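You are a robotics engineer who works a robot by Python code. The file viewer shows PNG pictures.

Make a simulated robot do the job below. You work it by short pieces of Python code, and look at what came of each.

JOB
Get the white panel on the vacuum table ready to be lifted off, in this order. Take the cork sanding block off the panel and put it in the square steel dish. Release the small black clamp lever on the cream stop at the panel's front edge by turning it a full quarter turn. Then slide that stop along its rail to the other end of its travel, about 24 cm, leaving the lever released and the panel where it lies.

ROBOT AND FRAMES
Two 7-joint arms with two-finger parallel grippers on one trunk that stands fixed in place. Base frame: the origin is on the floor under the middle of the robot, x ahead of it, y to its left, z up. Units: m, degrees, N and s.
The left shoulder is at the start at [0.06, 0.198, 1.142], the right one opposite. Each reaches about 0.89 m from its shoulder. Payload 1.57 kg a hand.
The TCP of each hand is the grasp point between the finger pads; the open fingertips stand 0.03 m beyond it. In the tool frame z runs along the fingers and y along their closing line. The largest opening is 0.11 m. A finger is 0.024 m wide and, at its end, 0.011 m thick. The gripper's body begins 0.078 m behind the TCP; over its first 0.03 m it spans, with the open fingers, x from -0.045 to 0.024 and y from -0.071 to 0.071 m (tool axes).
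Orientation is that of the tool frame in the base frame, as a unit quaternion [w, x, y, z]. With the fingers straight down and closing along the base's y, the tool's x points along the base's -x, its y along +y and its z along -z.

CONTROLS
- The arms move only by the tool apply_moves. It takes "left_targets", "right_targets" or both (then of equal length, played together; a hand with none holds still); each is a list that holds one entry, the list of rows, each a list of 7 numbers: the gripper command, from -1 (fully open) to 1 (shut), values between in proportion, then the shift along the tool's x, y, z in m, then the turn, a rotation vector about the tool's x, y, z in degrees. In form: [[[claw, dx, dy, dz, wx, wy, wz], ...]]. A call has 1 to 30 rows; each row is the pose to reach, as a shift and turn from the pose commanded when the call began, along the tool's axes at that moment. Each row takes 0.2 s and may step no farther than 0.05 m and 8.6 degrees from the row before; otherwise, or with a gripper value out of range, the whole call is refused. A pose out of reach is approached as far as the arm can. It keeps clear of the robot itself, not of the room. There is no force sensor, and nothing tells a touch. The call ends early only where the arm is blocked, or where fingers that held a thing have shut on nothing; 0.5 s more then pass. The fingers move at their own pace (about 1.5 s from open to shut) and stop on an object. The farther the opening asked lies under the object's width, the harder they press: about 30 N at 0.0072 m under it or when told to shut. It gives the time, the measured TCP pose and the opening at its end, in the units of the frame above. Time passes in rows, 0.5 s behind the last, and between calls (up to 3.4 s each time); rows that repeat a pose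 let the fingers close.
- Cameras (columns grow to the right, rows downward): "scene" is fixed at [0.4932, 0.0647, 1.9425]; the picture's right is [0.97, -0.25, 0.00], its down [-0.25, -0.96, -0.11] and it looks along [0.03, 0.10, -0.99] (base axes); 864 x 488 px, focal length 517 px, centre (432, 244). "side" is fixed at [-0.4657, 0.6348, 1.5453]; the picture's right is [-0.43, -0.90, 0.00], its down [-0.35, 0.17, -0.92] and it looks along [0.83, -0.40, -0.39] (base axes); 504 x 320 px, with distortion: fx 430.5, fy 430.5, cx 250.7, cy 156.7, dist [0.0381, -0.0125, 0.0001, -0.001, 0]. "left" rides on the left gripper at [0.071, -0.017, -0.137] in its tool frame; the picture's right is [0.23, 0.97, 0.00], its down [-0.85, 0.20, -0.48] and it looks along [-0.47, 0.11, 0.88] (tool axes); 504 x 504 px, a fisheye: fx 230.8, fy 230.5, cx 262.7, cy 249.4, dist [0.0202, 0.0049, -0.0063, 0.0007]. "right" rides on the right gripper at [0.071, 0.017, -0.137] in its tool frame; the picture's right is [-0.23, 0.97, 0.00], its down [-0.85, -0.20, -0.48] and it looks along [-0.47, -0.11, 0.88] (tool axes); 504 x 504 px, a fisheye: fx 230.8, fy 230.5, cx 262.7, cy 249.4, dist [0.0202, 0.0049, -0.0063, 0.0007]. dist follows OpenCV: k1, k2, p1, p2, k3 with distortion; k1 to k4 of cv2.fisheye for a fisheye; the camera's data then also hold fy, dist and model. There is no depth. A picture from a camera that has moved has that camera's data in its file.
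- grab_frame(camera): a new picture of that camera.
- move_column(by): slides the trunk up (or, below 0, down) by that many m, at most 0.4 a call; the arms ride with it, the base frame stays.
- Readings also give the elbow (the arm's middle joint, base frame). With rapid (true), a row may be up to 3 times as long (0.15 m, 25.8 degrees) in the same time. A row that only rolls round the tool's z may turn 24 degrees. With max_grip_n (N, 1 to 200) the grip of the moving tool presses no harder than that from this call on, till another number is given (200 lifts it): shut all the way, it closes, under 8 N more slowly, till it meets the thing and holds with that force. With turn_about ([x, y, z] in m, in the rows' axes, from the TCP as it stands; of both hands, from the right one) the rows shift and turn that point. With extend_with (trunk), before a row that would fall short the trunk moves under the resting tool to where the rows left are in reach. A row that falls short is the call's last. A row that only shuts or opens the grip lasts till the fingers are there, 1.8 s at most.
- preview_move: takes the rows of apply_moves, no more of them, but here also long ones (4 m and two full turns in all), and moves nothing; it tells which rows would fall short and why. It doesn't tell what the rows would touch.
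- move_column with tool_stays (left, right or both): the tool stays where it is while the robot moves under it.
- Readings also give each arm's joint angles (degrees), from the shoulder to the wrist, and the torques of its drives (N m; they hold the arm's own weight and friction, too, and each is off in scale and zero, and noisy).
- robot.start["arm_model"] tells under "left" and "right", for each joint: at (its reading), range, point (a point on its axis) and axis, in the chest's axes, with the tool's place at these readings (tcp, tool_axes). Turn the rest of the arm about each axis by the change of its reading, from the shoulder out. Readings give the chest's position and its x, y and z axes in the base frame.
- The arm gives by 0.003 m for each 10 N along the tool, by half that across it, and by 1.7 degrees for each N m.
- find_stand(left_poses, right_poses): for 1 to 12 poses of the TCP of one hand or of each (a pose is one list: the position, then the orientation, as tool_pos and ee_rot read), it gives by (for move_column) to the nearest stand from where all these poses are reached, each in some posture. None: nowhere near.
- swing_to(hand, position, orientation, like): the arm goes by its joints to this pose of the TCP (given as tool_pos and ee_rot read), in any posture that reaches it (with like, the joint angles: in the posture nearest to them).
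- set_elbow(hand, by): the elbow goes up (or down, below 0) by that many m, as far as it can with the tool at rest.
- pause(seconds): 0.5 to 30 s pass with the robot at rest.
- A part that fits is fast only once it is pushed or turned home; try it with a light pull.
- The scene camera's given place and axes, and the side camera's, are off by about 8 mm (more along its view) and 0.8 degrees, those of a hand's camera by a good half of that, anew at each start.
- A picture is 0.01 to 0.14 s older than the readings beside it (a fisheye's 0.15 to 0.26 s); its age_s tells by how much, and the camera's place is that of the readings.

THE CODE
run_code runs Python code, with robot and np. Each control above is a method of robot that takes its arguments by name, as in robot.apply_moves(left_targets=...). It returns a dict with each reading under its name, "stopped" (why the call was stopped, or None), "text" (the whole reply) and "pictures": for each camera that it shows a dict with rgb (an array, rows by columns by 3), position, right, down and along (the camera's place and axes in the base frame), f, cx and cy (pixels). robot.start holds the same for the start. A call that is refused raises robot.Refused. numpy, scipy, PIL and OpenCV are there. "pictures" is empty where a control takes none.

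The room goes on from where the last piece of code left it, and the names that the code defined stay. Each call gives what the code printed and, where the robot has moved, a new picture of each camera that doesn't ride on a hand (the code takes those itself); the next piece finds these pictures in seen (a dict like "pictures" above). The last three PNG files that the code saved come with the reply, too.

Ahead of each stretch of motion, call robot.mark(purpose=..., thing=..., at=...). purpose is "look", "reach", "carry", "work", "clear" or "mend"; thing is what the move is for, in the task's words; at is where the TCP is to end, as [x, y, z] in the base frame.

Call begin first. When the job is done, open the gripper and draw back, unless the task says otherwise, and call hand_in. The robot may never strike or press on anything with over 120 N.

Request:
begin()

```text
The code runs in /workdir/runs/start0.
clock: 0.0
left_tool_pos: [0.2972, 0.3546, 1.1731]
left_ee_rot: [-0.001, 0.0, 1.0, 0.0]
left_gripper_width: 0.11
left_joint angles: [64.6, -32.4, 33.5, 117.7, 0.6, 78.7, -33.8]
left_joint torques: [-1.52, -5.68, -0.25, -9.89, 0.0, 0.09, 0.04]
left_elbow: [0.018, 0.1655, 1.4472]
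right_tool_pos: [0.3842, 0.077, 1.1733]
right_ee_rot: [0.0, 0.0, 1.0, 0.0]
right_gripper_width: 0.1101
right_joint angles: [-69.0, 26.0, -28.0, 90.2, -3.0, 80.2, 42.8]
right_joint torques: [-5.4, -9.47, 0.44, -5.86, 0.0, -0.14, 0.02]
right_elbow: [0.1354, -0.1523, 1.4403]
trunk travel left (down, up): [-0.59, 0.0]
chest position: [0.0013, 0.0009, 1.1427]
chest axes: [[1.0, 0.0, -0.0008], [0.0, 1.0, -0.0007], [0.0008, 0.0007, 1.0]]
at 0 s; pictures: scene, side
```

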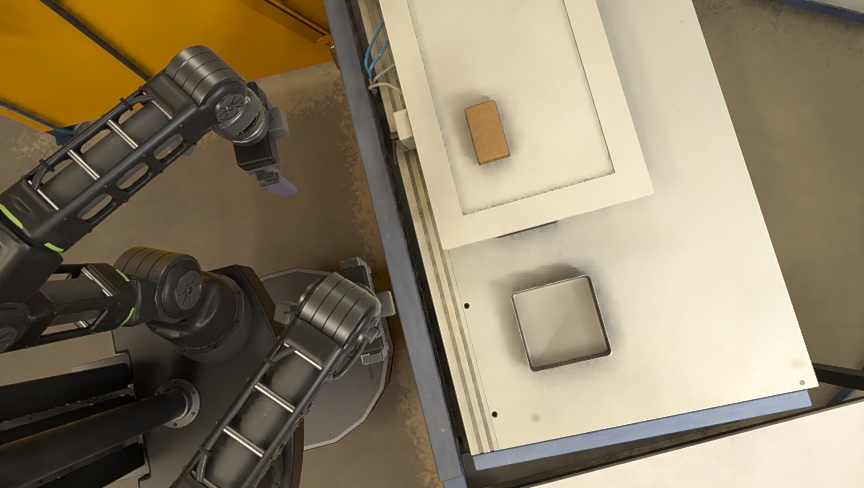

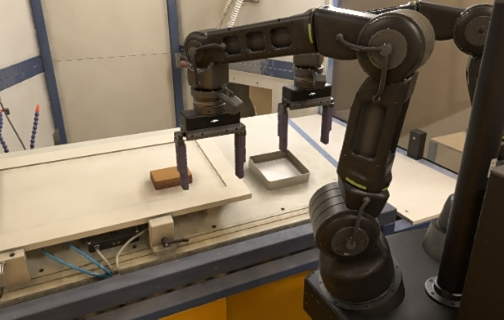

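```python
from PIL import Image
import cv2
print(robot.start.keys())
print(robot.start['arm_model'])
P={}
for c in ['scene','side','left','right']:
    r=robot.grab_frame(camera=c)
    p=r['pictures'][c]; P[c]=p
    print(c,{k:v for k,v in p.items() if k!='rgb'})
    Image.fromarray(p['rgb']).save(f's0_{c}.png')
def crop(p,box,k,name):
    im=Image.fromarray(p['rgb']).crop(box); im=im.resize((im.width*k,im.height*k),Image.BICUBIC); im.save(name)
crop(P['side'],(0,130,330,320),4,'a.png')
crop(P['left'],(0,0,504,504),2,'b.png')
crop(P['right'],(0,0,504,504),2,'c.png')
```

```text
dict_keys(['stopped', 'text', 'clock', 'left_tool_pos', 'left_ee_rot', 'left_gripper_width', 'left_joint angles', 'left_joint torques', 'left_elbow', 'right_tool_pos', 'right_ee_rot', 'right_gripper_width', 'right_joint angles', 'right_joint torques', 'right_elbow', 'trunk travel left (down, up)', 'chest position', 'chest axes', 'pictures', 'arm_model'])
{'left': {'at': [64.62, -32.42, 33.47, 117.72, 0.57, 78.72, -33.77], 'range': [[-129.0, 129.0], [-84.0, 118.0], [-147.0, 147.0], [2.0, 147.0], [-164.0, 164.0], [-81.0, 81.0], [-172.0, 172.0]], 'point': [[0.0592, 0.1427, -0.1502], [0.0591, 0.1976, 0.0004], [0.0378, 0.1822, 0.089], [0.017, 0.1654, 0.306], [0.1104, 0.2275, 0.3205], [0.2962, 0.3517, 0.2762], [0.2962, 0.3518, 0.2062]], 'axis': [[-0.0007, 0.3422, 0.9396], [-0.9034, 0.4028, -0.1474], [0.2306, 0.1663, -0.9588], [-0.5541, 0.8324, 0.0111], [-0.8153, -0.5454, 0.1945], [-0.5558, 0.8313, 0.0013], [-0.0002, -0.0017, 1.0]], 'slides': [False, False, False, False, False, False, False], 'tcp': [0.2962, 0.3521, 0.0332], 'tool_axes': [[-1.0, 0.0001, -0.0002], [0.0001, 1.0, 0.0017], [0.0002, 0.0017, -1.0]]}, 'right': {'at': [-68.95, 25.96, -28.03, 90.16, -2.97, 80.16, 42.8], 'range': [[-129.0, 129.0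], [-84.0, 118.0], [-147.0, 147.0], [2.0, 147.0], [-164.0, 164.0], [-81.0, 81.0], [-172.0, 172.0]], 'point': [[0.0592, -0.1442, -0.1504], [0.0591, -0.1993, 0.0001], [0.0736, -0.1924, 0.0911], [0.1334, -0.1521, 0.2975], [0.2167, -0.0775, 0.3149], [0.3815, 0.075, 0.2766], [0.3816, 0.0751, 0.2066]], 'axis': [[0.0007, 0.3436, -0.9391], [-0.9334, 0.3373, 0.1227], [0.1565, 0.0747, 0.9849], [-0.6721, 0.7387, 0.0508], [0.7233, 0.6697, -0.1685], [-0.6794, 0.7337, -0.0002], [0.0019, 0.0015, -1.0]], 'slides': [False, False, False, False, False, False, False], 'tcp': [0.3819, 0.0754, 0.0336], 'tool_axes': [[-1.0, 0.0, -0.0019], [0.0, 1.0, 0.0015], [0.0019, 0.0015, -1.0]]}}
scene {'position': array([0.4932, 0.0647, 1.9425]), 'right': array([ 0.9691, -0.2468,  0.    ]), 'down': array([-0.2454, -0.9636, -0.1057]), 'along': array([ 0.0261,  0.1024, -0.9944]), 'f': 517.0, 'cx': 432.0, 'cy': 244.0, 'age_s': 0.018}
side {'position': array([-0.4657,  0.6348,  1.5453]), 'right': array([-0.4343, -0.9008,  0.    ]), 'down': array([-0.3493,  0.1684, -0.9217]), 'along': array([ 0.8303, -0.4003, -0.3878]), 'f': 430.5, 'cx': 250.7, 'cy': 156.7, 'fy': 430.5, 'dist': array([ 0.0381, -0.0125,  0.0001, -0.001 ,  0.    ]), 'model': 'radial', 'age_s': 0.017}
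left {'position': array([0.2282, 0.3373, 1.3108]), 'right': array([-0.2283,  0.9736, -0.001 ]), 'down': array([0.8552, 0.2011, 0.4779]), 'along': array([ 0.4654,  0.1082, -0.8785]), 'f': 230.8, 'cx': 262.7, 'cy': 249.4, 'fy': 230.5, 'dist': array([ 0.0202,  0.0049, -0.0063,  0.0007]), 'model': 'fisheye', 'age_s': 0.241}
right {'position': array([0.311 , 0.0934, 1.3117]), 'right': array([2.281e-01, 9.736e-01, 2.000e-04]), 'down': array([ 0.8546, -0.2003,  0.4792]), 'along': array([ 0.4666, -0.1092, -0.8777]), 'f': 230.8, 'cx': 262.7, 'cy': 249.4, 'fy': 230.5, 'dist': array([ 0.0202,  0.0049, -0.0063,  0.0007]), 'model': 'fisheye', 'age_s': 0.221}
at 0 s; pictures: a.png, b.png, c.png
```

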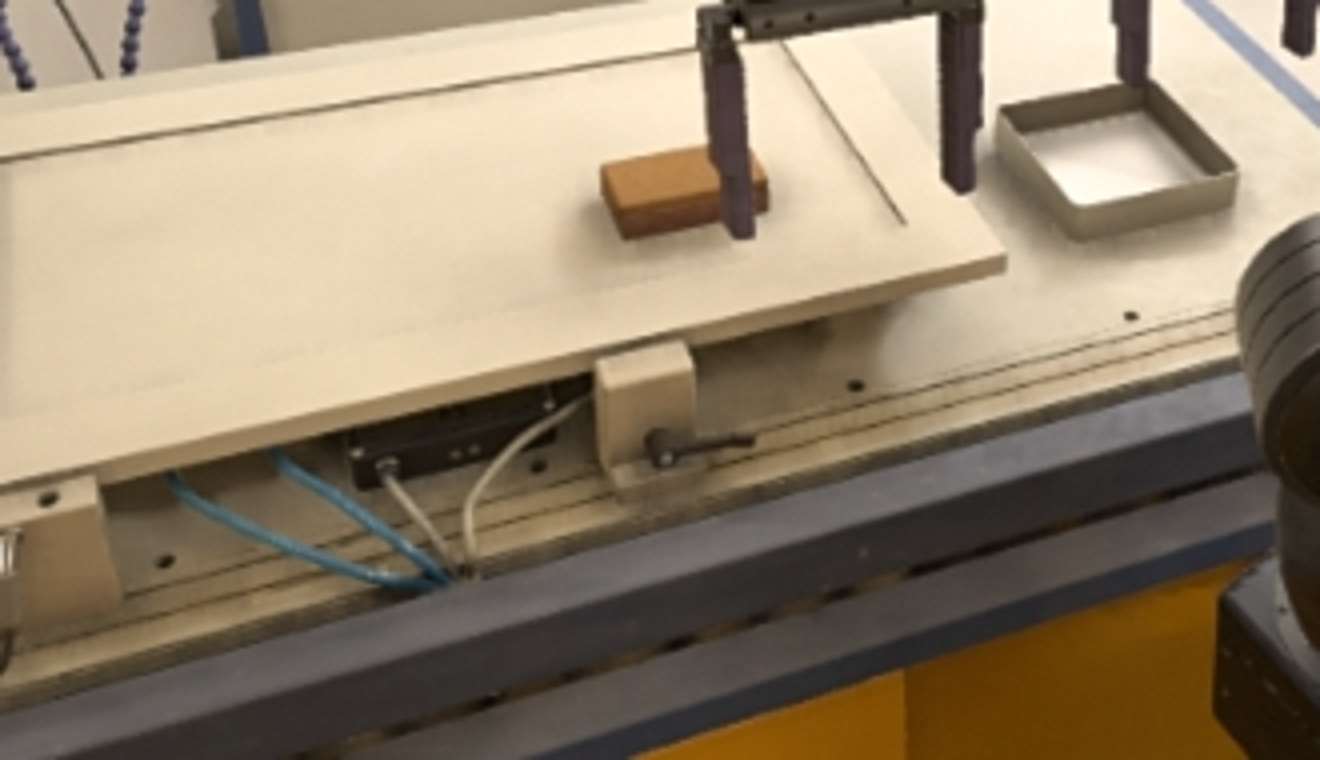

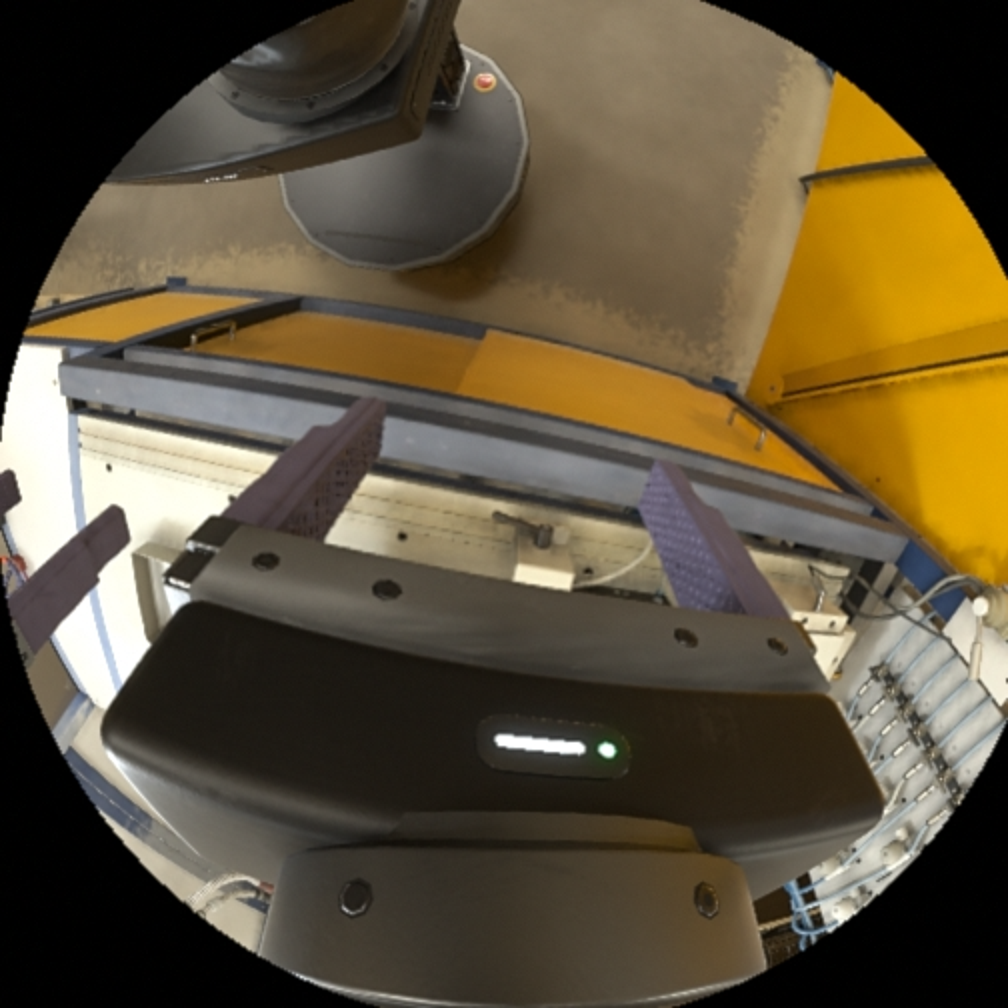

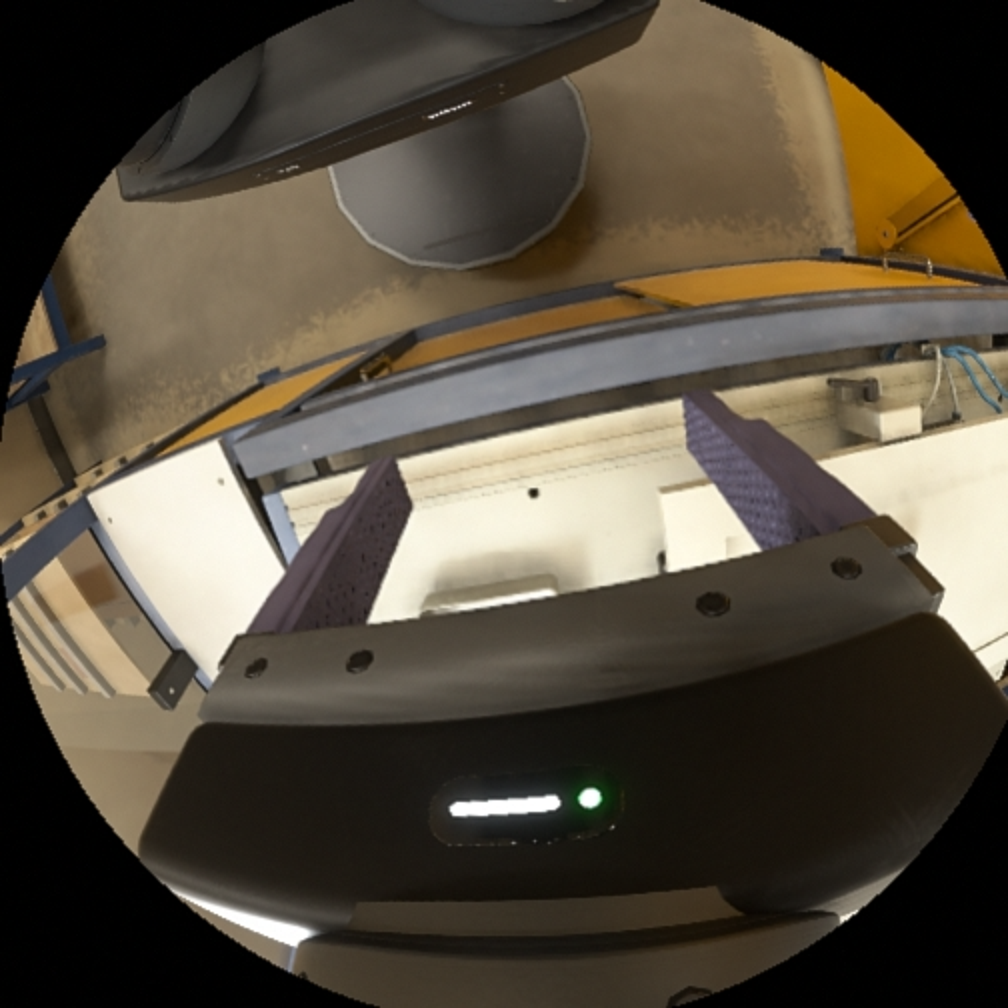

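```python
def crop(p,box,k,name,grid=None):
    from PIL import ImageDraw
    im=Image.fromarray(p['rgb']).crop(box); im=im.resize((im.width*k,im.height*k),Image.LANCZOS)
    if grid:
        d=ImageDraw.Draw(im)
        for x in range((box[0]//grid+1)*grid,box[2],grid):
            X=(x+0.5-box[0])*k; d.line([X,0,X,8],fill=(255,0,0)); d.text((X+2,8),str(x),fill=(255,0,0))
        for y in range((box[1]//grid+1)*grid,box[3],grid):
            Y=(y+0.5-box[1])*k; d.line([0,Y,8,Y],fill=(255,0,0)); d.text((10,Y-4),str(y),fill=(255,0,0))
    if name: im.save(name)
    return im
def montage(ims,name,cols=2):
    w=max(i.width for i in ims);h=max(i.height for i in ims)
    rows=(len(ims)+cols-1)//cols
    M=Image.new('RGB',(w*cols,h*rows))
    for n,i in enumerate(ims): M.paste(i,((n%cols)*w,(n//cols)*h))
    M.save(name)
montage([crop(P['side'],(135,205,195,265),12,None,10),crop(P['left'],(238,245,298,305),12,None,10),crop(P['right'],(405,170,465,230),12,None,10),crop(P['scene'],(375,100,435,160),12,None,10)],'a.png')
crop(P['scene'],(340,0,680,260),4,'b.png',20)
crop(P['scene'],(400,220,680,488),4,'c.png',20)
```

```text
at 0 s; pictures: a.png, b.png, c.png
```

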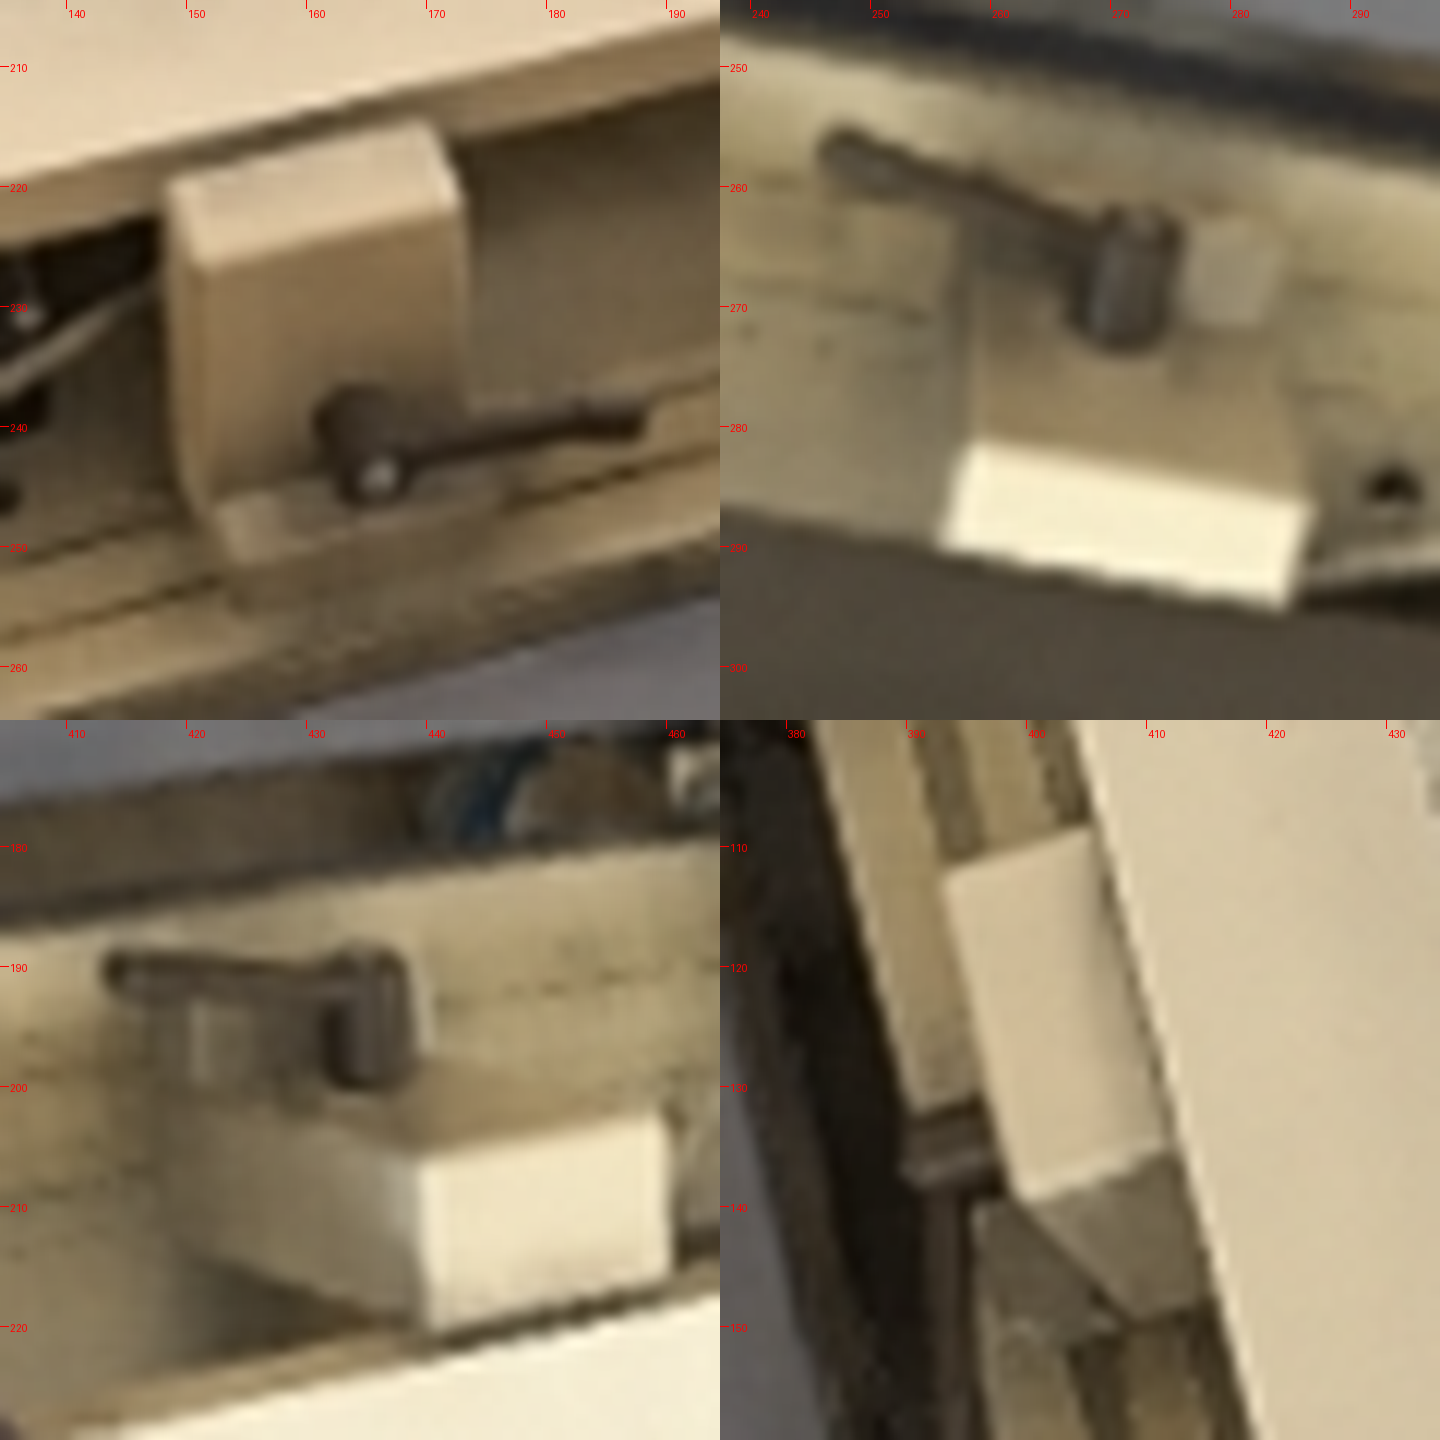

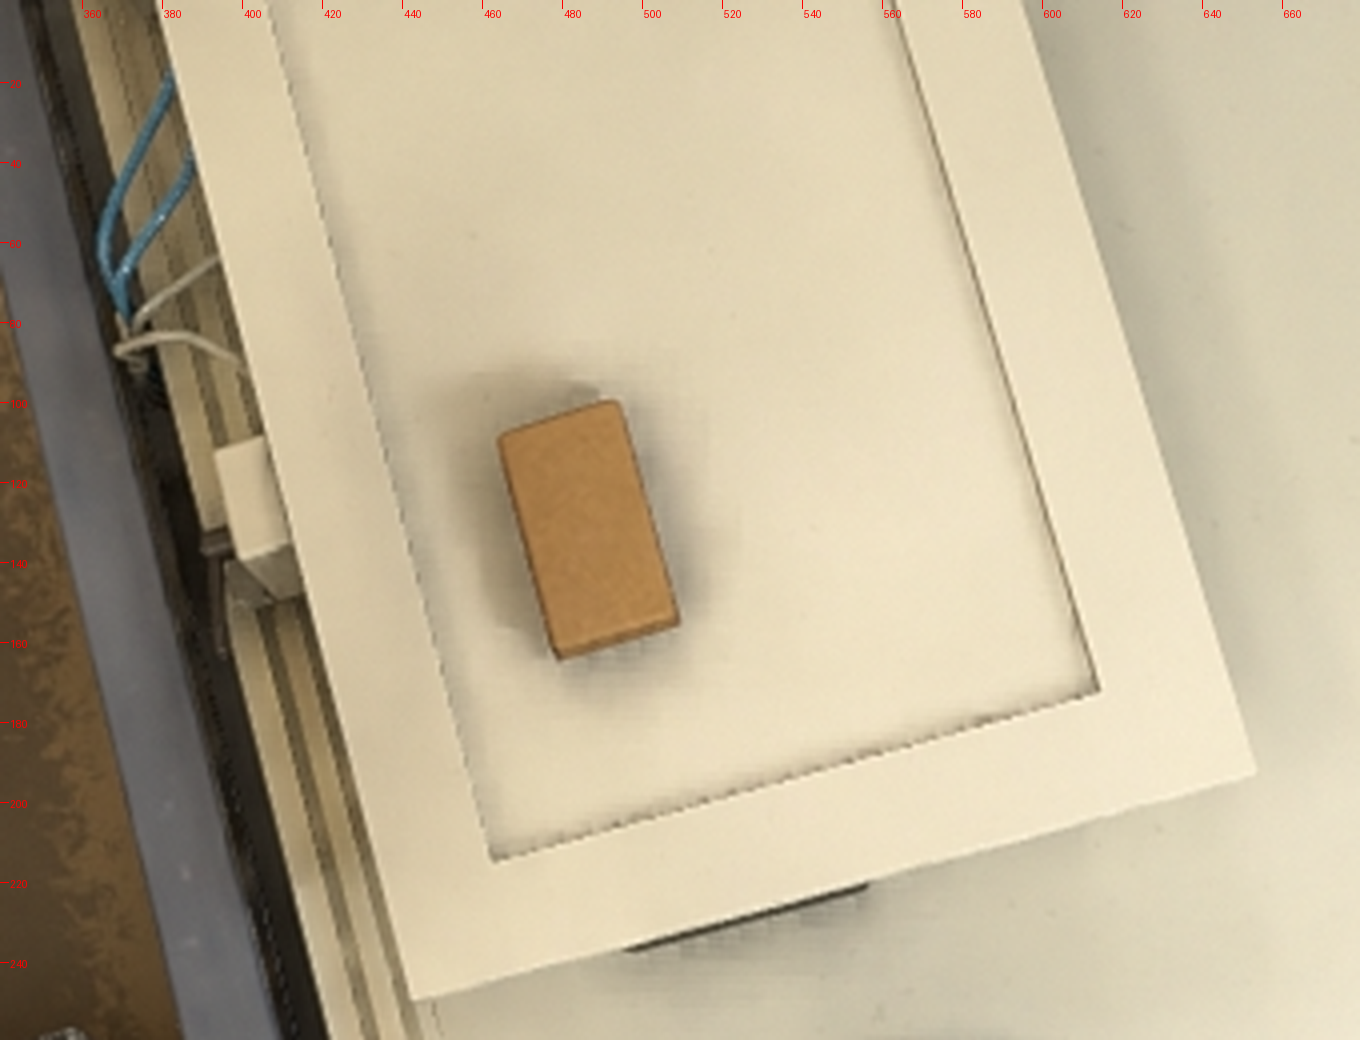

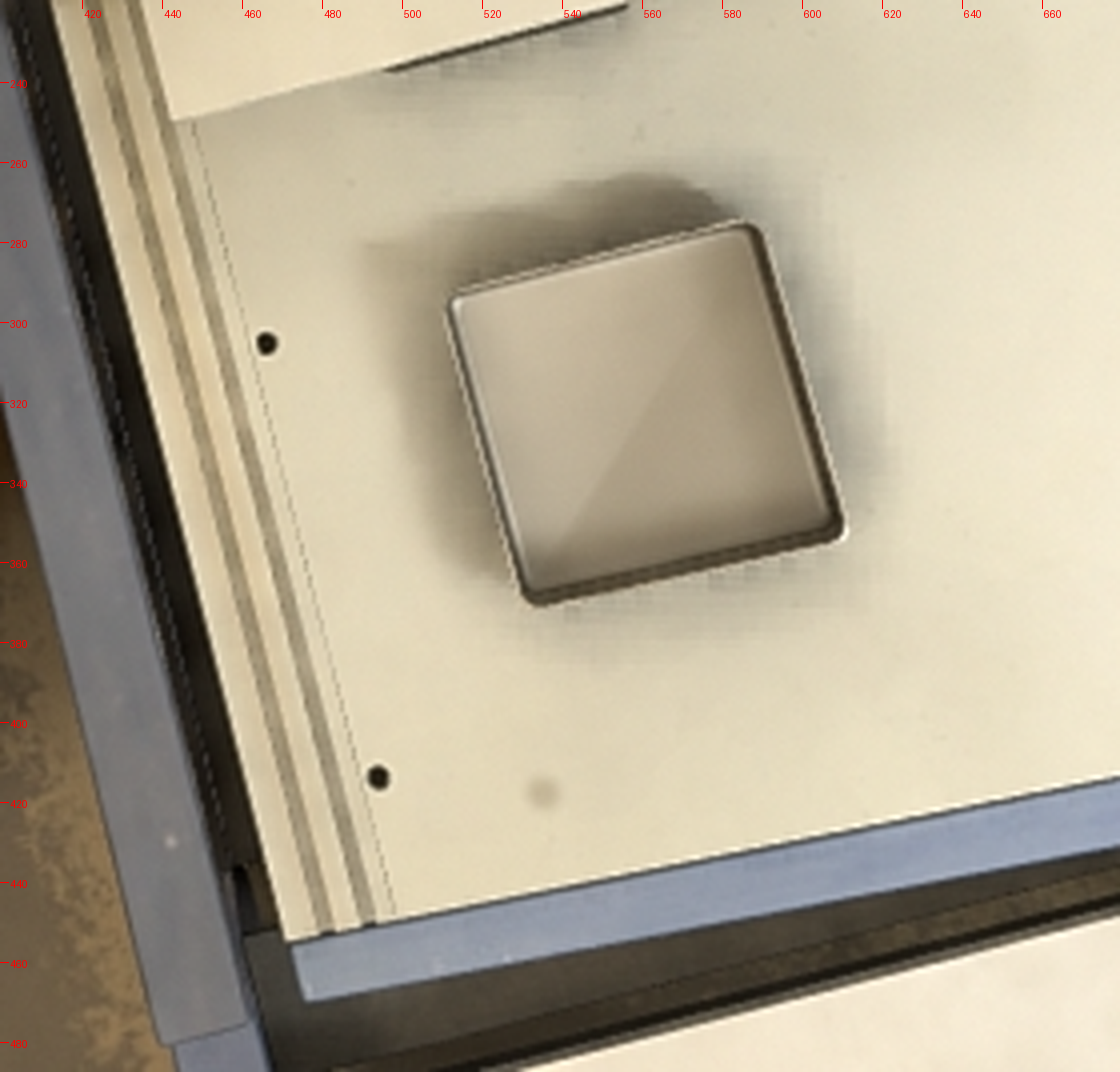

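```python
from scipy.spatial.transform import Rotation as R
from scipy.optimize import least_squares
np.set_printoptions(precision=4,suppress=True,linewidth=160)
def camR(p):
    M=np.array([p['right'],p['down'],p['along']]).T
    U,S,Vt=np.linalg.svd(M); return U@Vt
def pose(p,d=None):
    Rm=camR(p); t=np.array(p['position'],float)
    if d is not None:
        t=t+Rm@d[:3]; Rm=Rm@R.from_rotvec(d[3:6]).as_matrix()
    return Rm,t
def proj(p,X,d=None):
    Rm,t=pose(p,d); c=(np.atleast_2d(X)-t)@Rm
    m=p.get('model'); fx=p['f']; fy=p.get('fy',fx)
    if m=='fisheye':
        r=np.hypot(c[:,0],c[:,1]); th=np.arctan2(r,c[:,2]); k=p['dist']
        td=th*(1+k[0]*th**2+k[1]*th**4+k[2]*th**6+k[3]*th**8)
        x=c[:,0]/np.maximum(r,1e-9)*td; y=c[:,1]/np.maximum(r,1e-9)*td
    else:
        x=c[:,0]/c[:,2]; y=c[:,1]/c[:,2]
        if m=='radial':
            k1,k2,p1,p2,k3=p['dist']; r2=x*x+y*y; s=1+k1*r2+k2*r2**2+k3*r2**3
            x,y=x*s+2*p1*x*y+p2*(r2+2*x*x), y*s+p1*(r2+2*y*y)+2*p2*x*y
    return np.stack([fx*x+p['cx'],fy*y+p['cy']],1).squeeze()
def ray(p,uv,d=None):
    Rm,t=pose(p,d); m=p.get('model'); fx=p['f']; fy=p.get('fy',fx)
    K=np.array([[fx,0,p['cx']],[0,fy,p['cy']],[0,0,1]])
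    if m=='fisheye':
        x=(uv[0]-p['cx'])/fx;y=(uv[1]-p['cy'])/fy; td=np.hypot(x,y); th=td;k=p['dist']
        for i in range(30): th=td/(1+k[0]*th**2+k[1]*th**4+k[2]*th**6+k[3]*th**8)
        v=np.array([x/max(td,1e-9)*np.sin(th),y/max(td,1e-9)*np.sin(th),np.cos(th)])
    else:
        q=cv2.undistortPoints(np.array([[uv]],float),K,np.array(p.get('dist',np.zeros(5)),float))[0,0]
        v=np.array([q[0],q[1],1.]); v/=np.linalg.norm(v)
    return t,Rm@v
def onplane(p,uv,val,ax=2,d=None):
    t,v=ray(p,uv,d); return t+v*(val-t[ax])/v[ax]
def tri(rs):
    A=np.zeros((3,3));b=np.zeros(3)
    for t,v in rs:
        M=np.eye(3)-np.outer(v,v);A+=M;b+=M@t
    return np.linalg.solve(A,b)
def darkc(p,uv,r=4):
    g=p['rgb'].astype(float).mean(2); u,v=int(round(uv[0])),int(round(uv[1]))
    w=g[v-r:v+r+1,u-r:u+r+1]; bg=np.median(w); W=np.clip(bg-w-0.25*(bg-w.min()),0,None)
    yy,xx=np.mgrid[v-r:v+r+1,u-r:u+r+1]
    return (float((W*xx).sum()/W.sum()),float((W*yy).sum()/W.sum()))
V={'scene':('scene',P['scene']),'side':('side',P['side']),'L0':('left',P['left']),'R0':('right',P['right'])}
OBS={
'sFL':{'side':(151.6,226.8),'L0':(286.8,286.4),'R0':(459.9,202.3),'scene':(393.1,112.6)},
'sFR':{'side':(173.0,221.6),'L0':(258.2,281.4),'R0':(439.5,206.2),'scene':(399.3,139.8)},
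'sBL':{'side':(148.3,219.9),'L0':(284.8,295.2),'R0':(460.5,215.5),'scene':(405.3,108.3)},
'sBR':{'side':(169.9,214.5),'L0':(256,289.9),'R0':(439.9,220.5),'scene':(412.2,135.3)},
'screw':{'side':(166.2,243.9),'L0':(272.5,263),'R0':(434.9,189.1)},
'tip':{'side':(188.3,239.3),'L0':(246,257.2),'R0':(413.1,190.3),'scene':(395,163.3)},
'h1':{'scene':darkc(P['scene'],(466,305)),'side':darkc(P['side'],(282.3,208.5)),'R0':darkc(P['right'],(266,245.5)),'L0':darkc(P['left'],(53.5,233))},
'h2':{'side':darkc(P['side'],(213.3,226)),'L0':darkc(P['left'],(200.5,267.5))},
'h3':{'side':darkc(P['side'],(134.2,246)),'L0':darkc(P['left'],(293.5,285))},
'pFR':{'scene':(442.5,249.5),'side':(250.8,193.5)},
}
for k,o in OBS.items():
    X=tri([ray(V[v][1],uv) for v,uv in o.items()])
    print(k,X,{v:np.round(proj(V[v][1],X)-uv,1).tolist() for v,uv in o.items()})
montage([crop(P['side'],(140,150,200,210),12,None,10),crop(P['side'],(240,140,320,220),9,None,10),crop(P['right'],(315,225,375,285),12,None,10),crop(P['scene'],(450,92,530,172),9,None,10)],'a.png')
```

```text
sFL [0.4944 0.4503 0.9532] {'side': [0.6, 0.3], 'L0': [1.0, 3.2], 'R0': [-6.4, 4.7], 'scene': [-8.6, -3.7]}
sFR [0.4948 0.3934 0.9524] {'side': [1.0, 0.5], 'L0': [1.5, 3.0], 'R0': [-6.2, 4.9], 'scene': [-7.7, -3.7]}
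sBL [0.5197 0.4519 0.9573] {'side': [0.8, 1.2], 'L0': [0.3, 5.2], 'R0': [-6.5, 3.4], 'scene': [-8.7, -4.0]}
sBR [0.5209 0.3938 0.9566] {'side': [1.0, 1.6], 'L0': [1.0, 5.9], 'R0': [-6.3, 3.3], 'scene': [-7.9, -3.2]}
screw [0.4642 0.4207 0.9146] {'side': [1.8, -0.8], 'L0': [3.9, 0.8], 'R0': [-1.8, 0.2]}
tip [0.4747 0.3623 0.9014] {'side': [0.7, 0.4], 'L0': [1.5, 1.9], 'R0': [-5.2, 5.5], 'scene': [-7.3, -2.9]}
h1 [0.4962 0.0334 0.9603] {'scene': [-28.5, 9.3], 'side': [10.6, -17.3], 'R0': [-12.9, 4.5], 'L0': [38.7, 16.4]}
h2 [0.5351 0.267  0.8826] {'side': [1.1, 0.1], 'L0': [1.1, 0.9]}
h3 [0.5408 0.4897 0.8773] {'side': [2.2, 1.4], 'L0': [1.6, 2.3]}
pFR [0.536  0.151  0.9612] {'scene': [0.1, -0.2], 'side': [0.2, 0.0]}
at 0 s; pictures: a.png
```

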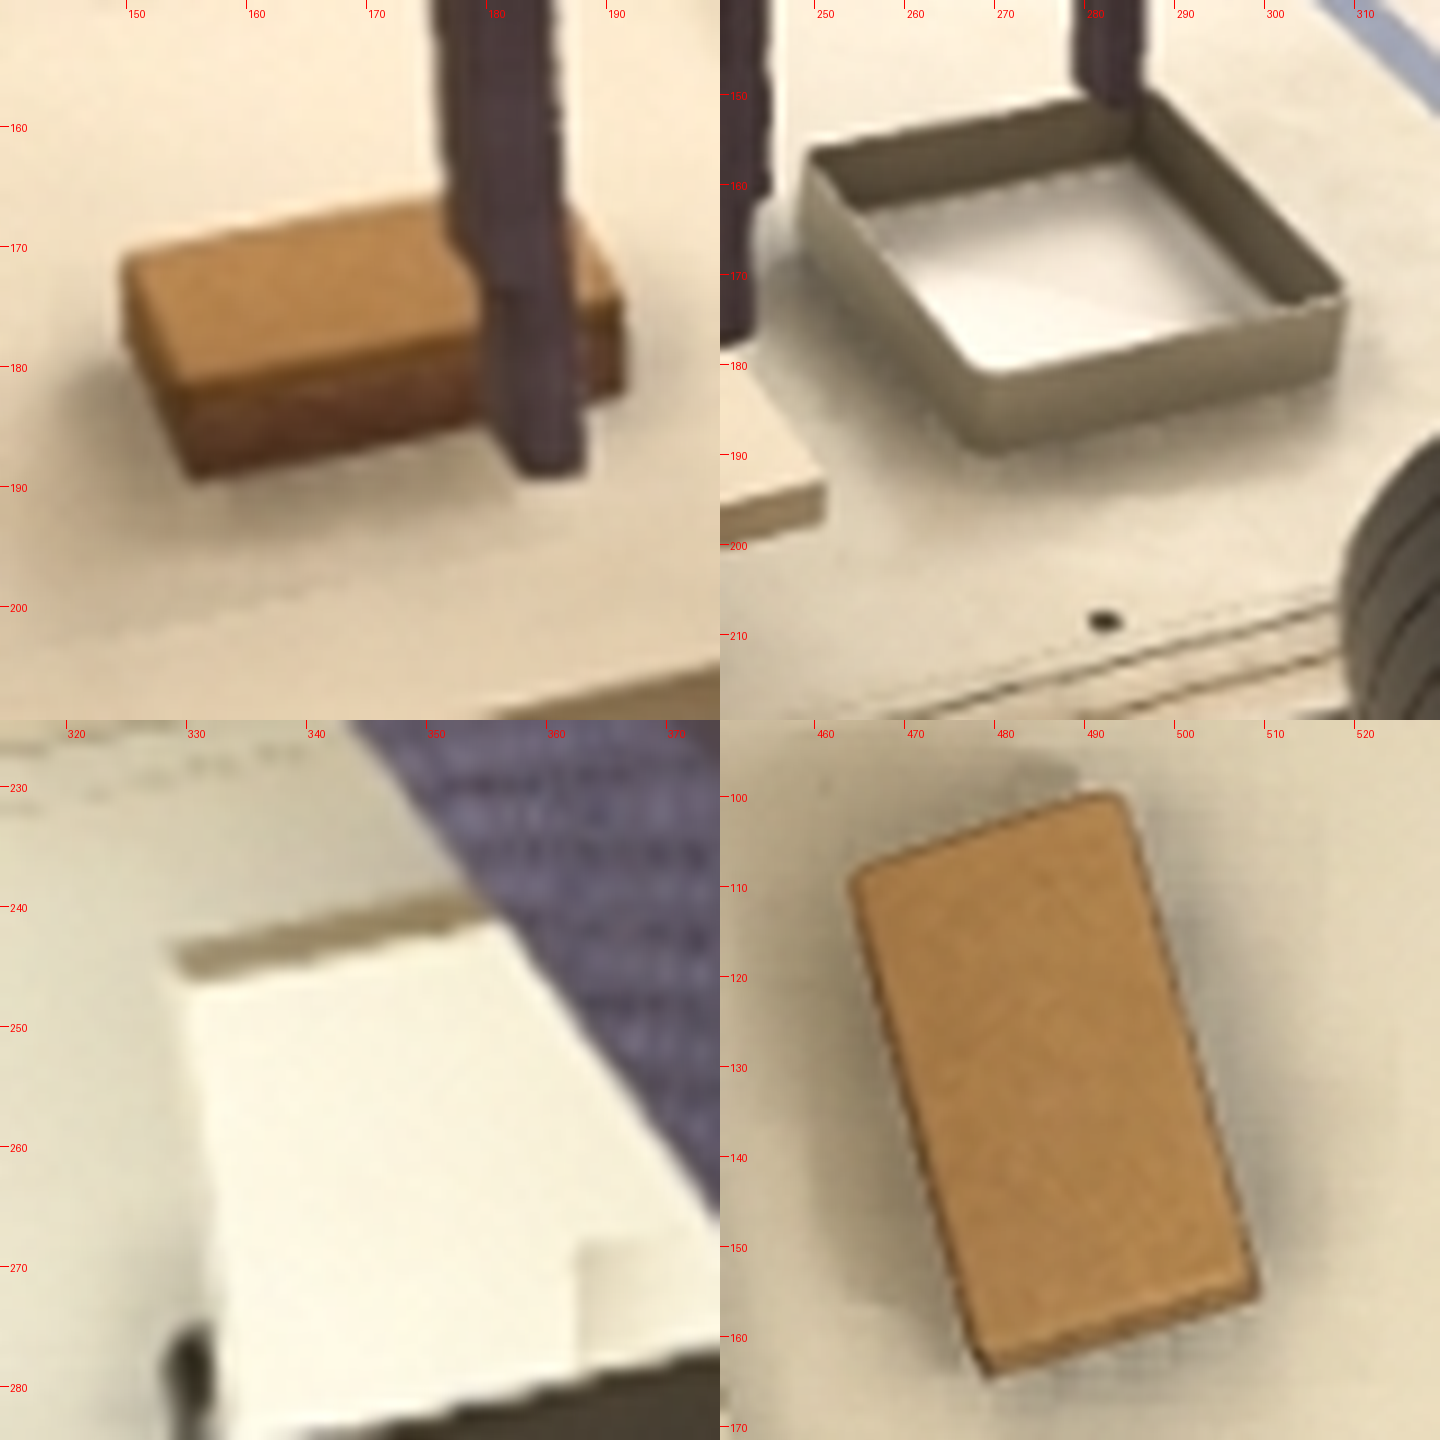

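```python
S=robot.start
def tool(r,h): 
    q=r[h+'_ee_rot']; return np.array(r[h+'_tool_pos'],float),R.from_quat([q[1],q[2],q[3],q[0]])
for h in ['left','right']:
    t,Rm=tool(S,h)
    for s in (1,-1):
        X=t+Rm.apply([0,s*0.0605,0.03]); Xi=t+Rm.apply([0,s*0.055,0.03])
        print(h,s,X,'side',proj(P['side'],X),'scene',proj(P['scene'],X),'own',proj(P[h],Xi),'L',proj(P['left'],X))
montage([crop(P['left'],(160,185,220,245),12,None,10),crop(P['left'],(305,220,365,280),12,None,10),crop(P['right'],(165,215,225,275),12,None,10),crop(P['right'],(325,185,385,245),12,None,10)],'a.png')
montage([crop(P['scene'],(245,150,305,210),12,None,10),crop(P['scene'],(345,270,405,330),12,None,10),crop(P['side'],(220,120,340,240),6,None,10),crop(P['left'],(0,220,80,300),9,None,10)],'b.png')
```

```text
left 1 [0.2971 0.4151 1.1431] side [185.1396 189.7502] scene [258.8846 115.6057] own [328.5291 241.435 ] L [334.3861 242.8137]
left -1 [0.2971 0.2941 1.1431] side [239.3523 178.5033] scene [275.2295 187.7701] own [196.2256 212.8768] L [189.626  211.5811]
right 1 [0.3842 0.1375 1.1433] side [282.7079 152.6032] scene [352.0549 270.5593] own [330.7791 216.973 ] L [ 61.399  260.9365]
right -1 [0.3842 0.0165 1.1433] side [323.6615 144.8644] scene [370.4145 347.5809] own [199.9222 244.8422] L [  7.7043 241.2495]
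at 0 s; pictures: a.png, b.png
```

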